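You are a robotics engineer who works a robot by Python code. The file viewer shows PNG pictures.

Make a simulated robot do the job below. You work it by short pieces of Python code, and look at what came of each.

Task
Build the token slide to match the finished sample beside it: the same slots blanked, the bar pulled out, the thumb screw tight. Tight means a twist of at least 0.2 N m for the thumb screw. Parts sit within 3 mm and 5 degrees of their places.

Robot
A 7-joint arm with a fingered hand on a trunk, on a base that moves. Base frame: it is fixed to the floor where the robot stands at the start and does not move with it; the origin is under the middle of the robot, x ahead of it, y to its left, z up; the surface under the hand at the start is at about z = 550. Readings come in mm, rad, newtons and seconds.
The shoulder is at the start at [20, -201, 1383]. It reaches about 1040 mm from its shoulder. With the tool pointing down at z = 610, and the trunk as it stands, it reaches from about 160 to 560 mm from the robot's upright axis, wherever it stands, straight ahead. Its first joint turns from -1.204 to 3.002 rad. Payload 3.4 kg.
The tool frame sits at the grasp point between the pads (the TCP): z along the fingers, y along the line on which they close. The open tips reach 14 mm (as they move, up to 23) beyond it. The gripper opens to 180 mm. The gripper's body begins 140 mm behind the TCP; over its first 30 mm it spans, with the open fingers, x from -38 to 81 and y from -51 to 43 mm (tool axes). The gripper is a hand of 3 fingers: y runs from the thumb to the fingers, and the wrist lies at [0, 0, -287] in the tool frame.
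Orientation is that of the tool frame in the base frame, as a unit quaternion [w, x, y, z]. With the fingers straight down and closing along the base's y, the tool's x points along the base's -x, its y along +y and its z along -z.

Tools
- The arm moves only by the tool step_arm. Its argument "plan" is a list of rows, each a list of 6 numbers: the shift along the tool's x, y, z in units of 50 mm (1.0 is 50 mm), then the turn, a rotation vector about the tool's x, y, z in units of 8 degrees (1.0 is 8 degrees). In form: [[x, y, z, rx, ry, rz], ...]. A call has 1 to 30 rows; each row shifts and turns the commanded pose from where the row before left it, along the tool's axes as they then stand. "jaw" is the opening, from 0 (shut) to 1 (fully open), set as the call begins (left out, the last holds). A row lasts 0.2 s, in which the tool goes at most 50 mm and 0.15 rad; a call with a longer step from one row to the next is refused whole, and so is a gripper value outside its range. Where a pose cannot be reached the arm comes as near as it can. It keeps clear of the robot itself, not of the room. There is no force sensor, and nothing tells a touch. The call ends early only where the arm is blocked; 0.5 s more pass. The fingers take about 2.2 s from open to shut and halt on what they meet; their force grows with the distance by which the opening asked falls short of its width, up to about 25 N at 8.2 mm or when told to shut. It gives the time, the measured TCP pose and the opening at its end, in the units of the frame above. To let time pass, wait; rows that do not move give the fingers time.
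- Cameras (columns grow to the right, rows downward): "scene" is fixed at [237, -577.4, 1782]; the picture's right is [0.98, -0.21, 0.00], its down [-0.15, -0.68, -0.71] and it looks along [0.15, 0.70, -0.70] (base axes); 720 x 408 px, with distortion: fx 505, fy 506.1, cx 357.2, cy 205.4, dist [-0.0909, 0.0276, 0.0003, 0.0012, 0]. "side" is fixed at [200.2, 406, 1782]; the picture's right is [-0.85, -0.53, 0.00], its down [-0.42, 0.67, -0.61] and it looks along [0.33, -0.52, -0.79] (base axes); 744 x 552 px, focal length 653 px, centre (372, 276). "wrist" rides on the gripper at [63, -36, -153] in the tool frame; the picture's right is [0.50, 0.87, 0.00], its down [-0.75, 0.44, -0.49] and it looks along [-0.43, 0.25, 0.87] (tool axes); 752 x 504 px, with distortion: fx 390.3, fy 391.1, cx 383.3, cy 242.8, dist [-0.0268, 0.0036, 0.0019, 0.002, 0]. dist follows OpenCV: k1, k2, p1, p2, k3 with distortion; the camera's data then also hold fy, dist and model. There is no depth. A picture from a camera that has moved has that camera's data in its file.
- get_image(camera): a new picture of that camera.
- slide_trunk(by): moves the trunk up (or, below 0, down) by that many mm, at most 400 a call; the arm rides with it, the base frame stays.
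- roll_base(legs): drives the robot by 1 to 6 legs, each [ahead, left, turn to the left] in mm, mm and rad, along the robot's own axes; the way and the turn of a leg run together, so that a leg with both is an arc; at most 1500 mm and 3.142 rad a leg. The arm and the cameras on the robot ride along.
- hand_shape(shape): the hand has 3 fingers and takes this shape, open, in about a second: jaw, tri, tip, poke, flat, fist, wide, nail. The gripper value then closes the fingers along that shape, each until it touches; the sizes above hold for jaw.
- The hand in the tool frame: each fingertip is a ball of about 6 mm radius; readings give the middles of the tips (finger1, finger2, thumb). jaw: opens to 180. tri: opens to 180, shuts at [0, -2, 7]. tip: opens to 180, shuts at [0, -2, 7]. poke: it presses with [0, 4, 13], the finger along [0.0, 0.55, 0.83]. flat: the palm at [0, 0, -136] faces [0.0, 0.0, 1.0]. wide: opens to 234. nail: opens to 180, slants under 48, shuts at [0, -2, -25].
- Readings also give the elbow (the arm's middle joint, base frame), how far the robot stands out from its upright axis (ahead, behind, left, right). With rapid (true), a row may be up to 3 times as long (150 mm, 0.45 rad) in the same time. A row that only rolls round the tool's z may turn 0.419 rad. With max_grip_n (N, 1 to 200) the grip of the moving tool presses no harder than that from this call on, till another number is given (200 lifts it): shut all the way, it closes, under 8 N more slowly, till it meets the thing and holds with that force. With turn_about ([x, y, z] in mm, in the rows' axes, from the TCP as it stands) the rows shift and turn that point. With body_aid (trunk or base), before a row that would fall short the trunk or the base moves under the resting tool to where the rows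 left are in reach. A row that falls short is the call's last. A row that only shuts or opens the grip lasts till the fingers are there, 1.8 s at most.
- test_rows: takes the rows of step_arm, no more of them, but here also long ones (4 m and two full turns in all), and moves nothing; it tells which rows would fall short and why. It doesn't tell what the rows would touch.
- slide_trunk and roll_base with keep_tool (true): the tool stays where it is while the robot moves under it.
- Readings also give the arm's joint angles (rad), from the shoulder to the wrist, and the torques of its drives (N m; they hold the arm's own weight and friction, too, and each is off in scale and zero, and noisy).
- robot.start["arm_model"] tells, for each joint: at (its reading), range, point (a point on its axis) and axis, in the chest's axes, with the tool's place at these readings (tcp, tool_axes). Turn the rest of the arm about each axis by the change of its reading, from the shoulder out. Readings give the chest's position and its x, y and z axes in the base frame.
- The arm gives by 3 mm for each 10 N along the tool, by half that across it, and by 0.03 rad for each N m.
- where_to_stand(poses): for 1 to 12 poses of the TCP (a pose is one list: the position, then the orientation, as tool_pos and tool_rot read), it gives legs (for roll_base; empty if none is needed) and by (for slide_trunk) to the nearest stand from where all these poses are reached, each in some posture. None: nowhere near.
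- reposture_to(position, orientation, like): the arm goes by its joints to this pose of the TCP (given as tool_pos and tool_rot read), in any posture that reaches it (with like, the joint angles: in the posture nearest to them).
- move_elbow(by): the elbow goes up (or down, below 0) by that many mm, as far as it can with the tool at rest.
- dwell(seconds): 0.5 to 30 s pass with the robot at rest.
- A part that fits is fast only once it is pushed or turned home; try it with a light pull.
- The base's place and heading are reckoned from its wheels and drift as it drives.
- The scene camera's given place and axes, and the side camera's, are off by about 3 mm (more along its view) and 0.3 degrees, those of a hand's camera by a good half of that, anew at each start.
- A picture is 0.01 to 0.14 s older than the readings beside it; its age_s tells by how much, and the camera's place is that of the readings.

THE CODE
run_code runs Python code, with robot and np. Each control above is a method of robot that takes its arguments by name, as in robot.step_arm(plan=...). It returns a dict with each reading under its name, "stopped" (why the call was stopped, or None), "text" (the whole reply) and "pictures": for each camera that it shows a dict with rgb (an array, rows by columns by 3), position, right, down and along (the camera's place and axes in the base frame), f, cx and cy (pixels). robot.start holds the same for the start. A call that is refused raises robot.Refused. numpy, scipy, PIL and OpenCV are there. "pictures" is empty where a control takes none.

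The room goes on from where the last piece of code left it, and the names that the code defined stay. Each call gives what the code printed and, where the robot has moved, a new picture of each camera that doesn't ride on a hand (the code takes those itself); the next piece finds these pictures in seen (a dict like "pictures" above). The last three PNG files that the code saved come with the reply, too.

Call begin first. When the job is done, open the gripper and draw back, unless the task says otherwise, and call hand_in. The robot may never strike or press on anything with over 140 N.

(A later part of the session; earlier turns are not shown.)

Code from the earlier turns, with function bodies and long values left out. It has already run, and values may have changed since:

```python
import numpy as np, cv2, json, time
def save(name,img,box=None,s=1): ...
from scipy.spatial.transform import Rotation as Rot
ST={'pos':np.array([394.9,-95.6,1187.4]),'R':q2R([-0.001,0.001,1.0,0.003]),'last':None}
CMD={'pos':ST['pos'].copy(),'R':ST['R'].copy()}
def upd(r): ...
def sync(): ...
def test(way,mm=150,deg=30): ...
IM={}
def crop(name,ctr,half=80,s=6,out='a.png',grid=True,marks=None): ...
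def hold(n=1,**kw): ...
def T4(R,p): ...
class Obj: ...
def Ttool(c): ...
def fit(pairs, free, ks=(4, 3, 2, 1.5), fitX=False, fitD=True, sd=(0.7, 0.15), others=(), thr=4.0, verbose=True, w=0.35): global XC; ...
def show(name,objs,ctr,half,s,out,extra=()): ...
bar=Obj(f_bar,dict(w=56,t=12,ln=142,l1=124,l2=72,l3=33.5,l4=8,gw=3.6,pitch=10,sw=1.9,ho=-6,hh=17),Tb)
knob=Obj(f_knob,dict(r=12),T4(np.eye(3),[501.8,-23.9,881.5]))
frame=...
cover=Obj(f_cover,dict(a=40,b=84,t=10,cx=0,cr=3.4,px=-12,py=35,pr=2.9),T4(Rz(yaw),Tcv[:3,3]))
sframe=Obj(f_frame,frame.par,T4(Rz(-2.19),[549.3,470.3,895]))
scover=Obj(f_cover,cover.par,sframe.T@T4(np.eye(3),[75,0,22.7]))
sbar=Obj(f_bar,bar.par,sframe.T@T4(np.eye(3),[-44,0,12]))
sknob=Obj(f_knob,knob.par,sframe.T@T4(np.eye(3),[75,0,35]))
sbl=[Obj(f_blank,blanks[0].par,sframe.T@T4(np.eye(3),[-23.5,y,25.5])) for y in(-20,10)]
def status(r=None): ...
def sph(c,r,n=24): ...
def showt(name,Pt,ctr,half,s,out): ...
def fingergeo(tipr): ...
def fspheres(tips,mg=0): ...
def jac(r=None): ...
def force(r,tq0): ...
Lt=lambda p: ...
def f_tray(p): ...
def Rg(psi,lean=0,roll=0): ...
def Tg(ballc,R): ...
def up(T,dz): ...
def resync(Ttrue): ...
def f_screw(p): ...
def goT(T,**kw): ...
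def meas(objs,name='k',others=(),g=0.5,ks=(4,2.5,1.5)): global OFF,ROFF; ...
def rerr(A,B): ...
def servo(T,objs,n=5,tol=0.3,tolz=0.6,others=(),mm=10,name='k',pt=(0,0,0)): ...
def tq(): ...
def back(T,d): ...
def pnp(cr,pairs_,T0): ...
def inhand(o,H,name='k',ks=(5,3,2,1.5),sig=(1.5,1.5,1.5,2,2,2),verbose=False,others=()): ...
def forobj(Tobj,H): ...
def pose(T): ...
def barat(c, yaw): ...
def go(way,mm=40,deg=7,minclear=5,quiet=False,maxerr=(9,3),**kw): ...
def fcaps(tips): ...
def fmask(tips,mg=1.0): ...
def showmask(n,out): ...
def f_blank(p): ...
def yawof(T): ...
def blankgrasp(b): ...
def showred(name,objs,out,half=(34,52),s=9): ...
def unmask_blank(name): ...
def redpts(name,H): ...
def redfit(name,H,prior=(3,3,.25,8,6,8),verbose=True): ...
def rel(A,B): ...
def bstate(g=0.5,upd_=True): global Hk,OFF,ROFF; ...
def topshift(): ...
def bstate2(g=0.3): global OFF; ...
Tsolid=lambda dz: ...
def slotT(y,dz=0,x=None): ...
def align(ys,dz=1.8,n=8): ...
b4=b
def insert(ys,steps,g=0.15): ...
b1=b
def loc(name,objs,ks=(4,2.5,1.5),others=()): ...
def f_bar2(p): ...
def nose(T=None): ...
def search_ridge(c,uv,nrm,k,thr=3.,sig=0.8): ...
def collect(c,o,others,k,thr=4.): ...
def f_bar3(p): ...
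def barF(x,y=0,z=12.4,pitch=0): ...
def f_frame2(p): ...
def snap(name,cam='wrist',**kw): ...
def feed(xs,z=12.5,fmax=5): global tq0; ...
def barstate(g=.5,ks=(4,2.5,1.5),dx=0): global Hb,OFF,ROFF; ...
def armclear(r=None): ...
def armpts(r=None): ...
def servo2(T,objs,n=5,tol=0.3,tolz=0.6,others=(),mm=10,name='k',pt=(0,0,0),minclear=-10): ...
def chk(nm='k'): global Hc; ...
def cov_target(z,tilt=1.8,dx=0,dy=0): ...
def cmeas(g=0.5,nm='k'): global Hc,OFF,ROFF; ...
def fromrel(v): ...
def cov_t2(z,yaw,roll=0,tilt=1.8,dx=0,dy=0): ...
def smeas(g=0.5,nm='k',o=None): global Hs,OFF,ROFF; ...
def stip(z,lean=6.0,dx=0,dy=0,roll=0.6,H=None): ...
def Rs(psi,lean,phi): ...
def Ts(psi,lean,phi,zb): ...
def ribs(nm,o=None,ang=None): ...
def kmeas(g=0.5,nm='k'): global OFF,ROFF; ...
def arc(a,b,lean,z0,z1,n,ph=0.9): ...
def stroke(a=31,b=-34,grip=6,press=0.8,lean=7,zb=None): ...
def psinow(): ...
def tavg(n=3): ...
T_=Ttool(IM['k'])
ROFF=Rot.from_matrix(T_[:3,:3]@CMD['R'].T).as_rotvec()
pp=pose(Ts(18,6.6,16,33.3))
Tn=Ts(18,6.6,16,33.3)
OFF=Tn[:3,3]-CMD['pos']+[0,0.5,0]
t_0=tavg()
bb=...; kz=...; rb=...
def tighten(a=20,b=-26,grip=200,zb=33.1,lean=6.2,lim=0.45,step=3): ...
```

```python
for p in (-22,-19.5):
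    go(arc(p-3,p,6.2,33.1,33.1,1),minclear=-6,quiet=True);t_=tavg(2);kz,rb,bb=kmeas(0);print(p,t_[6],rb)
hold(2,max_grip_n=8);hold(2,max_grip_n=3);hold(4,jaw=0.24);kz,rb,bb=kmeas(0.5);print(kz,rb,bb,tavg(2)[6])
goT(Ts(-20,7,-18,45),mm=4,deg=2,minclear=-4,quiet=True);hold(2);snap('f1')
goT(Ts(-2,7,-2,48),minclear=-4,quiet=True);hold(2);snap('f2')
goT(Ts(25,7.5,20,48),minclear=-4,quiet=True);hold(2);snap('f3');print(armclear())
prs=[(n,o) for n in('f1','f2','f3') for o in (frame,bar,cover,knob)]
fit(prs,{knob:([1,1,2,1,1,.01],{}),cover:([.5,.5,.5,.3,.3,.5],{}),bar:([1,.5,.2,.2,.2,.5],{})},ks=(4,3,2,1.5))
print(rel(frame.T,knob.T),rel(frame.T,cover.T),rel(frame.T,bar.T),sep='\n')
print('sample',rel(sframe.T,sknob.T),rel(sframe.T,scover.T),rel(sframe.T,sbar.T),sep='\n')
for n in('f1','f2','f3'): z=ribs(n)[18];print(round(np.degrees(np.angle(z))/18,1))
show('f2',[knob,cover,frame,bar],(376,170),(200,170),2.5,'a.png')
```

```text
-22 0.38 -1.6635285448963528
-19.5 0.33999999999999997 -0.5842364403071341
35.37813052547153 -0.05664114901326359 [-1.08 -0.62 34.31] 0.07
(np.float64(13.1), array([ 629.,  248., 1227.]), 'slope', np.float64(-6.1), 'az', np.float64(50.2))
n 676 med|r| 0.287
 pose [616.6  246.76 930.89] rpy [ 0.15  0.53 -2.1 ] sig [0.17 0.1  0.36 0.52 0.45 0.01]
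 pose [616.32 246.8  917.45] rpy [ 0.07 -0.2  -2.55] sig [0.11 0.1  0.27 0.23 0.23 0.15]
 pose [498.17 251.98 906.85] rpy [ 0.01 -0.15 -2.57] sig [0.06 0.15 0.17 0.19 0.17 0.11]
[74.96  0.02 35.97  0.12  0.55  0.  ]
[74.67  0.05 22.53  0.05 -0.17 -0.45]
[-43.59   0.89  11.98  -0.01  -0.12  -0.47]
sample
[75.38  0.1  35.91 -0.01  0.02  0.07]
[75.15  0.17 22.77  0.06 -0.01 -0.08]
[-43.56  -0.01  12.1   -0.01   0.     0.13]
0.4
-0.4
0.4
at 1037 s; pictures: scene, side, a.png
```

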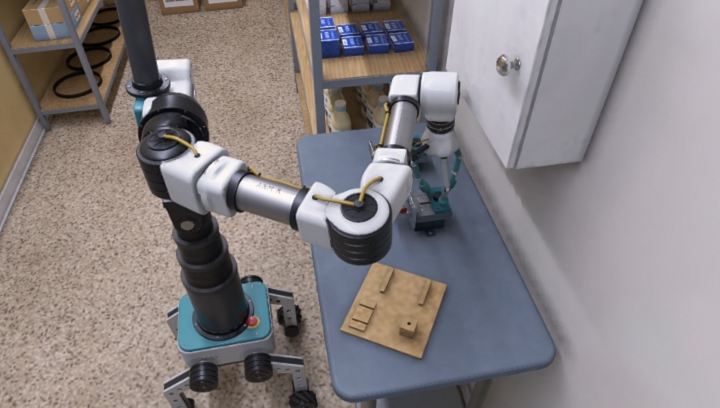

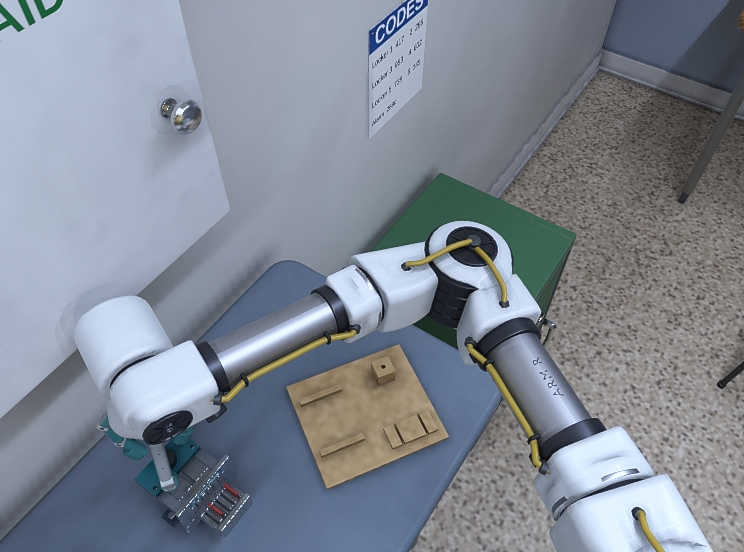

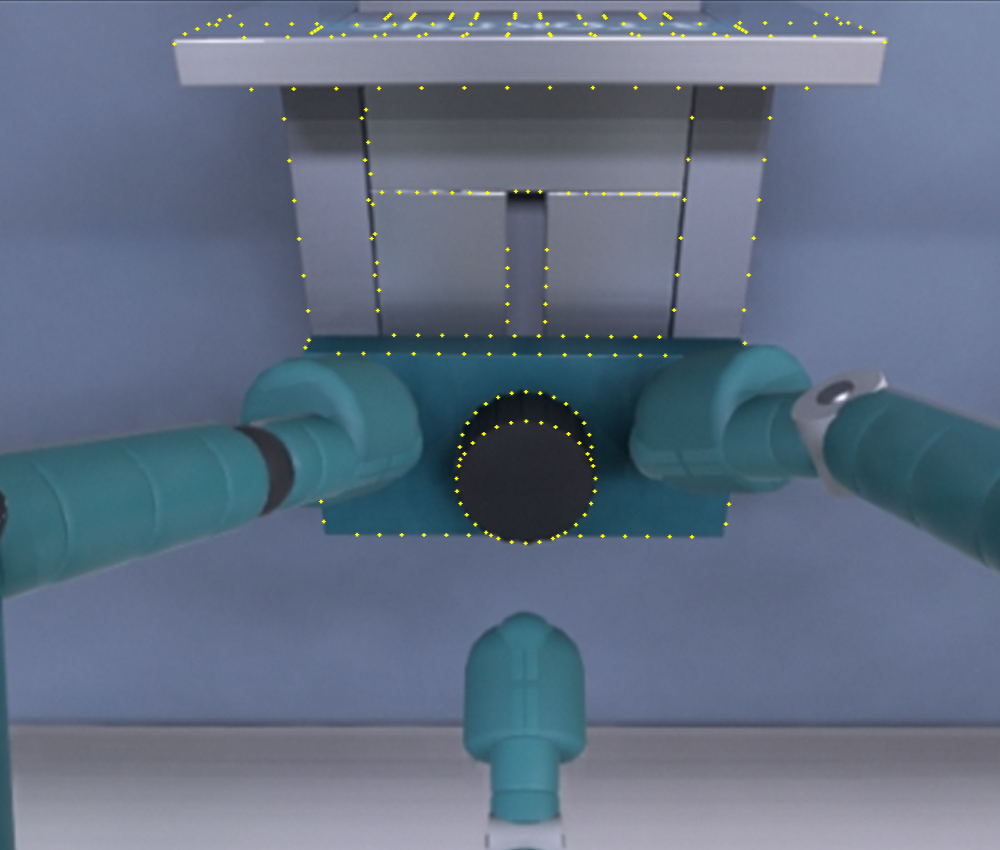

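```python
goT(Ts(-2,9,-2,85),mm=15,minclear=0,quiet=True,jaw=0.8,max_grip_n=200)
Tv=T4(Rg(-2.1,15),[535,250,995])
goT(Tv,mm=25);hold(3);snap('g1');print(armclear())
goT(T4(Rg(-2.1,25),[530,250,990]),mm=25,quiet=True);hold(3);snap('g1b')
way=[pose(T4(Rg(-2.1,15),[535+8,470,995]))];test(way)
go(way,mm=30);hold(3);snap('g2');print(armclear())
a=IM['g1']['rgb'][20:300,230:540];b=IM['g2']['rgb'][20:300,230:540]
save('a.png',np.hstack([a,b]),None,2.4)
print(type(sbl),b1.T.round(1),b4.T.round(1))
```

```text
t 1039.7 pos [534.1 251.  993.8] err [-0.94  1.74 -0.66] rerr [-0.1  -0.3  -0.31] w 145.8 q [ 1.74  0.83 -1.45  2.28  1.47 -1.65  0.43] elb [ 322.  -78. 1217.] stop None
(np.float64(121.1), array([ 522.,  255., 1187.]), 'slope', np.float64(-8.6), 'az', np.float64(67.4))
2 clear 123.5 every row is in reach
fingertips at the last pose, as now bent (base frame): [[511.0, 540.0, 975.0], [621.0, 468.0, 1007.0], [506.0, 404.0, 975.0]]
t 1044.3 pos [546.  469.8 992.2] err [ 2.96  0.54 -2.26] rerr [-0.15 -0.15 -0.54] w 145.8 q [ 1.74  0.27 -1.48  1.96  1.44 -1.69  0.67] elb [ 417.  114. 1221.] stop None
(np.float64(140.3), array([ 529.,  455., 1184.]), 'slope', np.float64(-7.6), 'az', np.float64(81.5))
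<class 'list'> [[  1.    0.   -0.  518.4]
 [ -0.    1.    0.  230.2]
 [  0.   -0.    1.  919.9]
 [  0.    0.    0.    1. ]] [[  1.    0.    0.  518.9]
 [ -0.    1.   -0.  260.7]
 [ -0.    0.    1.  920.2]
 [  0.    0.    0.    1. ]]
at 1045 s; pictures: scene, side, a.png
```

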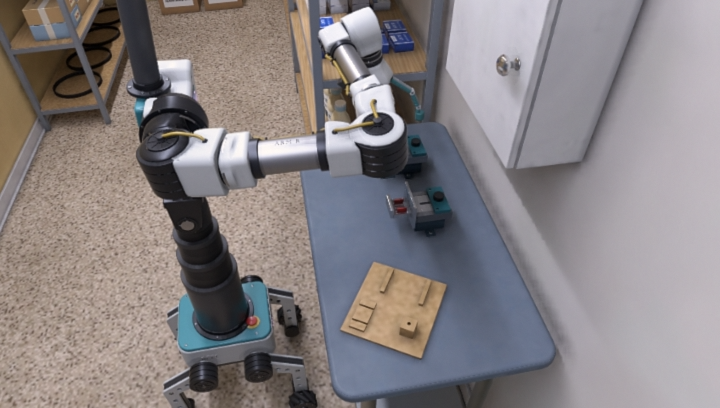

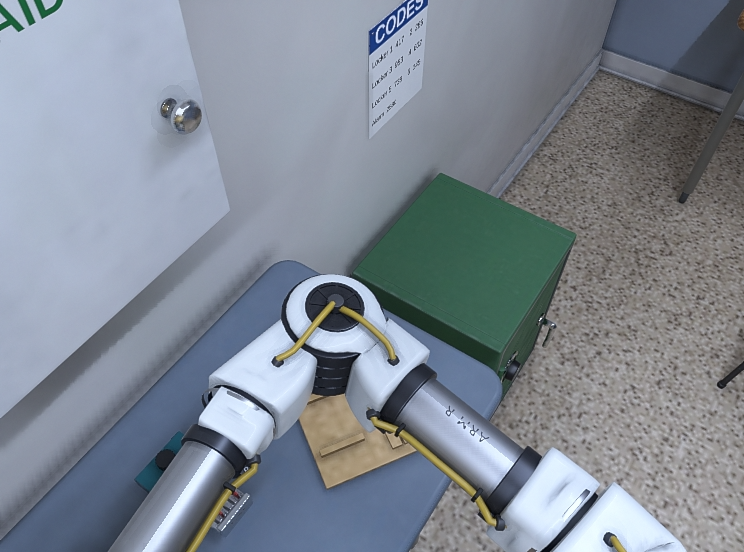

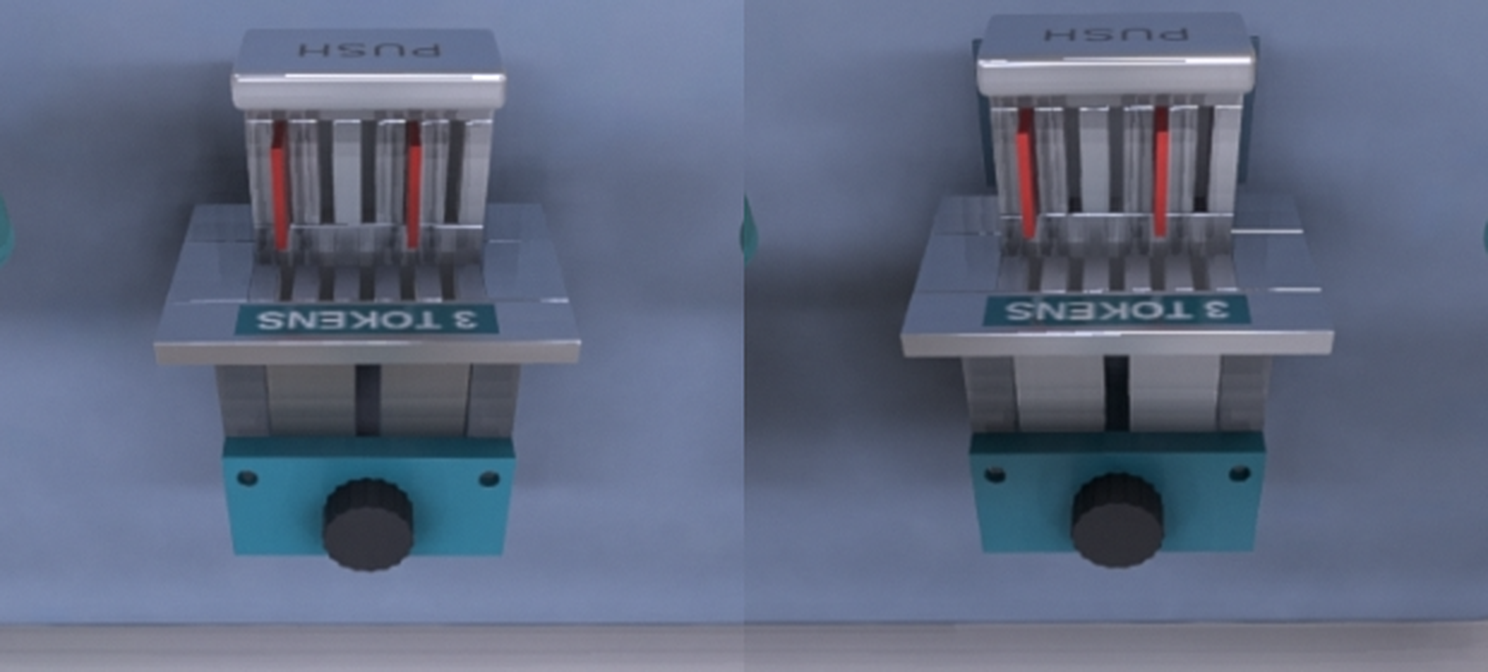

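```python
goT(T4(Rg(-2.1,5),[600,468,985]),mm=20);hold(3);snap('g3');print(armclear())
way=[pose(T4(Rg(-2.1,8),[590,468,990])),pose(T4(Rg(-2.1,8),[590,250,990])),pose(T4(Rg(-2.1,6),[592,248,985]))];test(way)
go(way,mm=30);hold(3);snap('g4');print(armclear())
a=IM['g4']['rgb'][0:260,250:520];b=IM['g3']['rgb'][0:260,250:520]
im=np.hstack([a,b]);im=(255*(im/255.)**0.7).astype(np.uint8);save('a.png',im,None,2.8)
for n in ('g1','g1b'): loc(n,[frame,bar,cover],others=[knob])
fit([(n,o) for n in('g1','g1b') for o in (b1,b4)],{b1:([1.5,1,1.5,2,2,2],{}),b4:([1.5,1,1.5,2,2,2],{})},ks=(3,2,1.5),fitD=False)
print(rel(frame.T,b1.T),rel(frame.T,b4.T),sep='\n');print([rel(sframe.T,o.T).round(2) for o in sbl])
show('g1',[b1,b4],(385,90),(80,60),6,'b.png')
```

```text
t 1046.3 pos [602.6 468.  984.2] err [ 2.56  0.74 -0.26] rerr [-0.24 -0.3  -0.17] w 145.8 q [ 1.72  0.2  -1.45  1.61  1.55 -1.69  0.4 ] elb [ 421.  139. 1219.] stop None
(np.float64(60.3), array([ 608.,  429., 1270.]), 'slope', np.float64(-7.9), 'az', np.float64(64.7))
4 clear 25.3 every row is in reach
fingertips at the last pose, as now bent (base frame): [[557.0, 317.0, 972.0], [670.0, 245.0, 985.0], [552.0, 182.0, 972.0]]
t 1049.7 pos [594.3 249.  984.2] err [ 2.26  1.74 -0.26] rerr [-0.17 -0.39 -0.06] w 145.8 q [ 1.71  0.72 -1.43  1.94  1.57 -1.7   0.21] elb [ 352.  -44. 1207.] stop None
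(np.float64(32.7), array([ 610.,  267., 1264.]), 'slope', np.float64(-10.2), 'az', np.float64(53.8))
n 282 med|r| 0.161
 pose [518.44 230.76 920.15] rpy [-0.45 -0.34 -2.88] sig [0.43 0.09 0.82 0.25 0.63 0.29]
 pose [519.22 261.15 920.56] rpy [-0.97 -0.87 -2.34] sig [0.41 0.06 0.79 0.24 0.62 0.3 ]
[-22.55 -19.56  25.27  -0.48  -0.32  -0.78]
[-22.89  10.83  25.68  -1.    -0.85  -0.24]
[array([-23.2 , -20.09,  25.37,   0.26,  -0.02,  -0.04]), array([-23.04,  10.04,  25.29,  -0.24,  -0.01,   0.38])]
at 1050 s; pictures: scene, side, a.png, b.png
```

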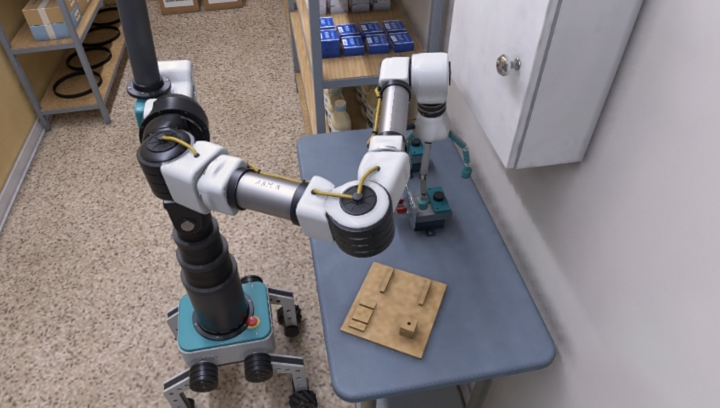

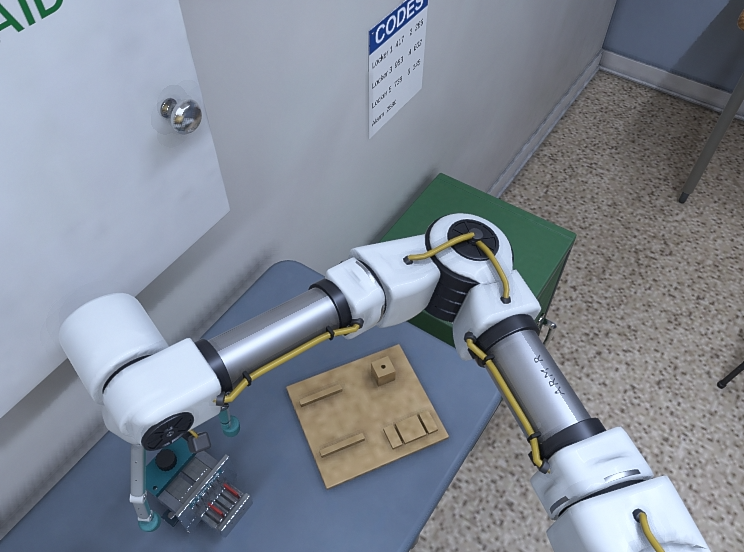

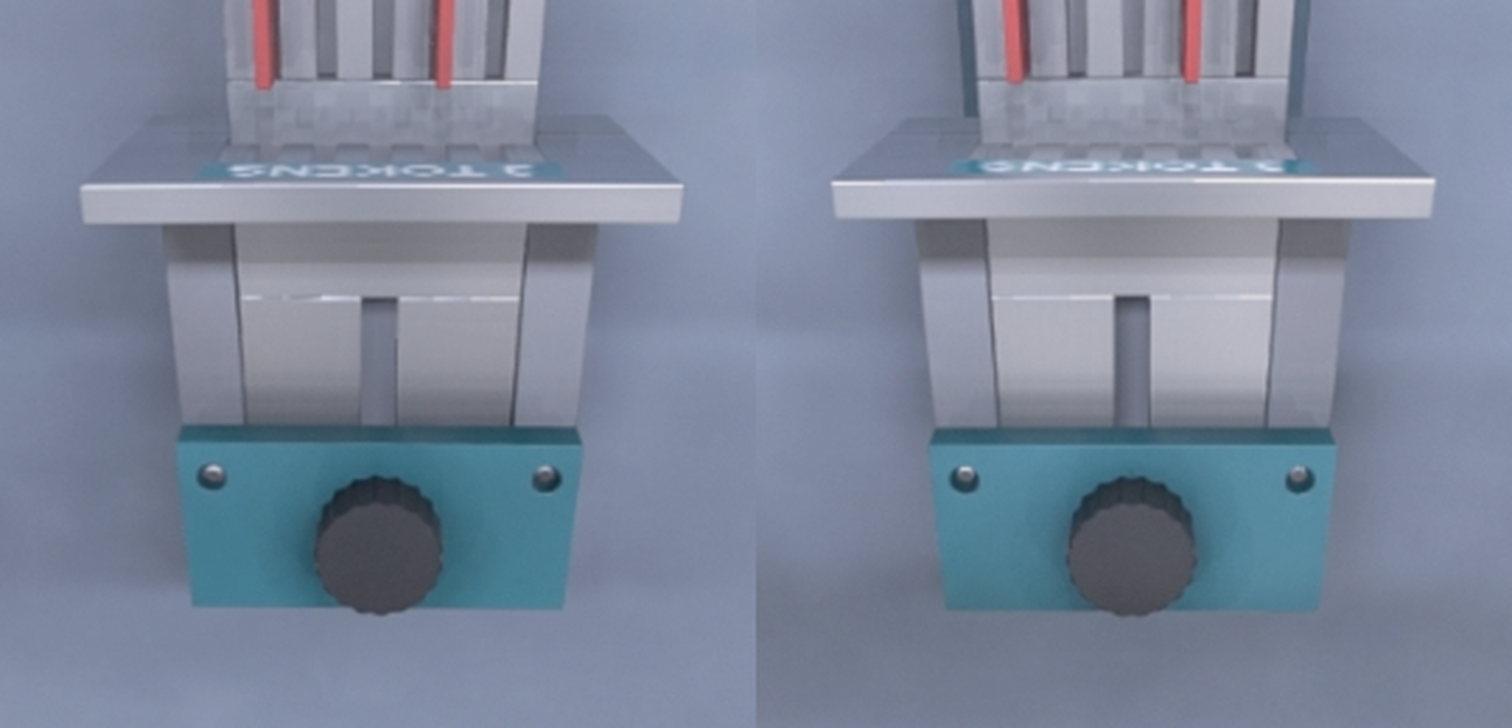

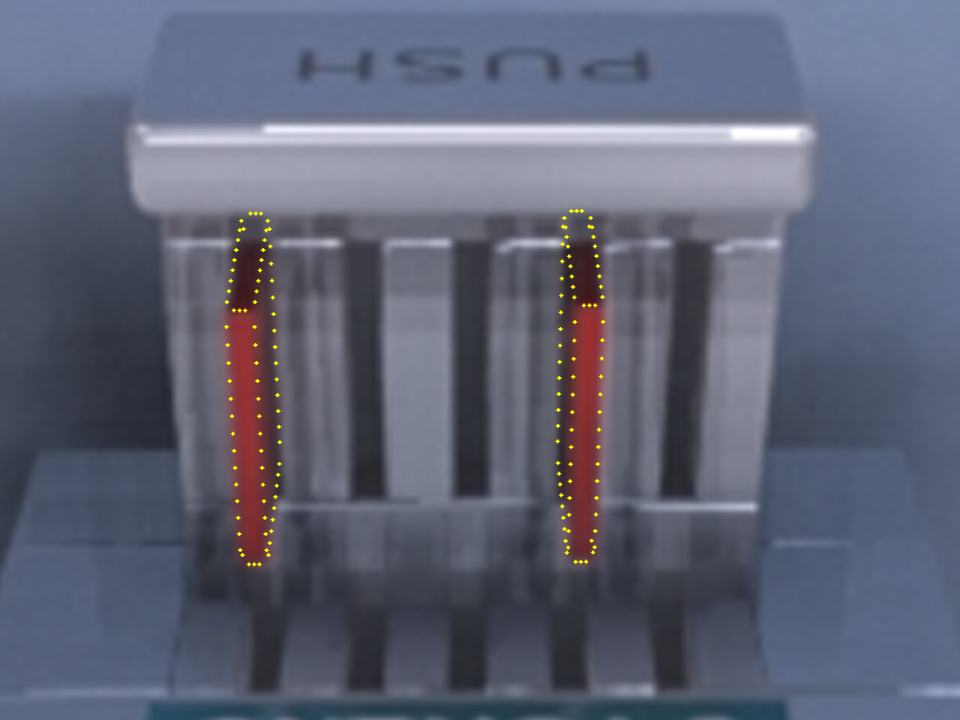

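```python
way=[pose(T4(Rg(-2.1,8),[570,220,1030])),pose(T4(Rg(-2.1,8),[470,60,1070]))];test(way)
go(way,mm=30,jaw=1.0);r=robot.dwell(seconds=3);upd(r);status()
c=snap('z','side');crop('z',frame.T[:3,3]+[30,0,10],(80,60),6,'a.png')
c=snap('z2','scene');crop('z2',frame.T[:3,3]+[30,100,10],(70,60),6,'b.png')
```

```text
3 clear 43.5 every row is in reach
fingertips at the last pose, as now bent (base frame): [[434.0, 130.0, 1056.0], [547.0, 59.0, 1073.0], [429.0, -5.0, 1056.0]]
t 1053.0 pos [ 469.1   61.8 1069.5] err [-0.94  2.54  0.04] rerr [-0.39 -0.22  0.  ] w 179.7 q [ 1.78  1.26 -1.23  2.26  1.78 -1.84  0.01] elb [ 184. -170. 1226.] stop None
t 1056.0 pos [ 468.9   61.5 1070. ] err [-1.14  2.24  0.54] rerr [-0.53 -0.3  -0.01] w 179.7 q [ 1.78  1.26 -1.23  2.26  1.78 -1.84  0.01] elb [ 183. -170. 1226.] stop None
at 1056 s; pictures: scene, side, a.png, b.png
```

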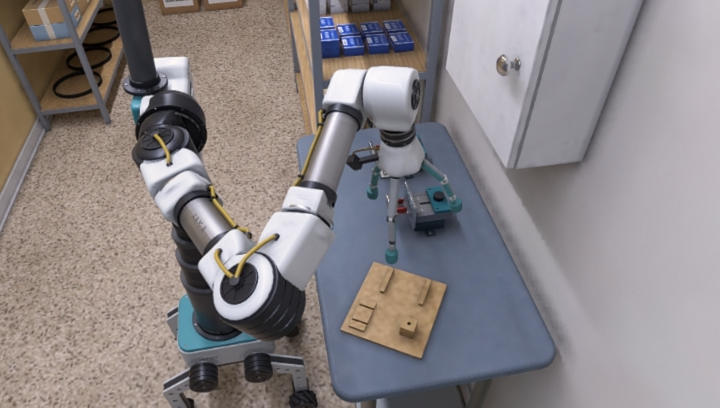

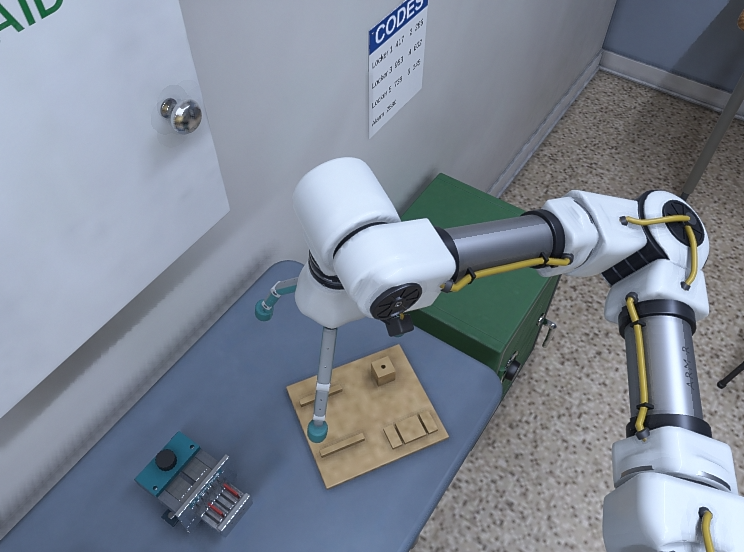

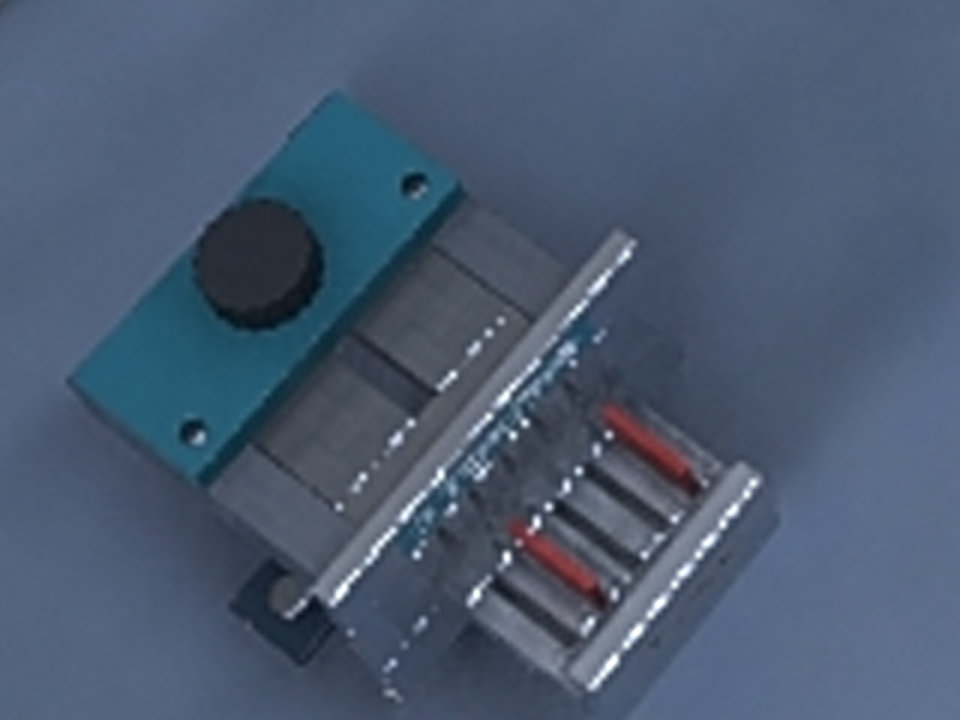

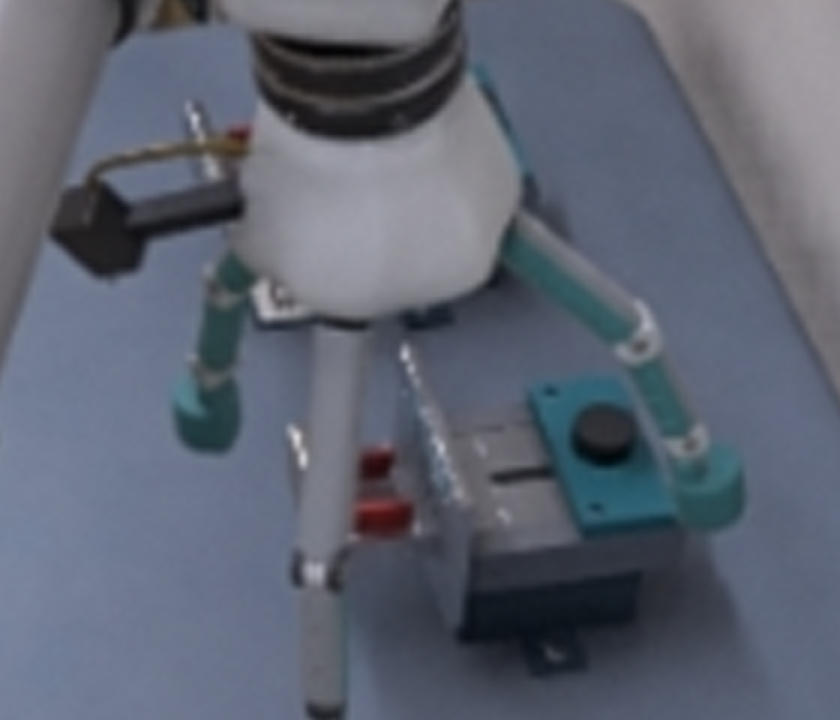

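Request:
hand_in()

```text
Handed in.
```

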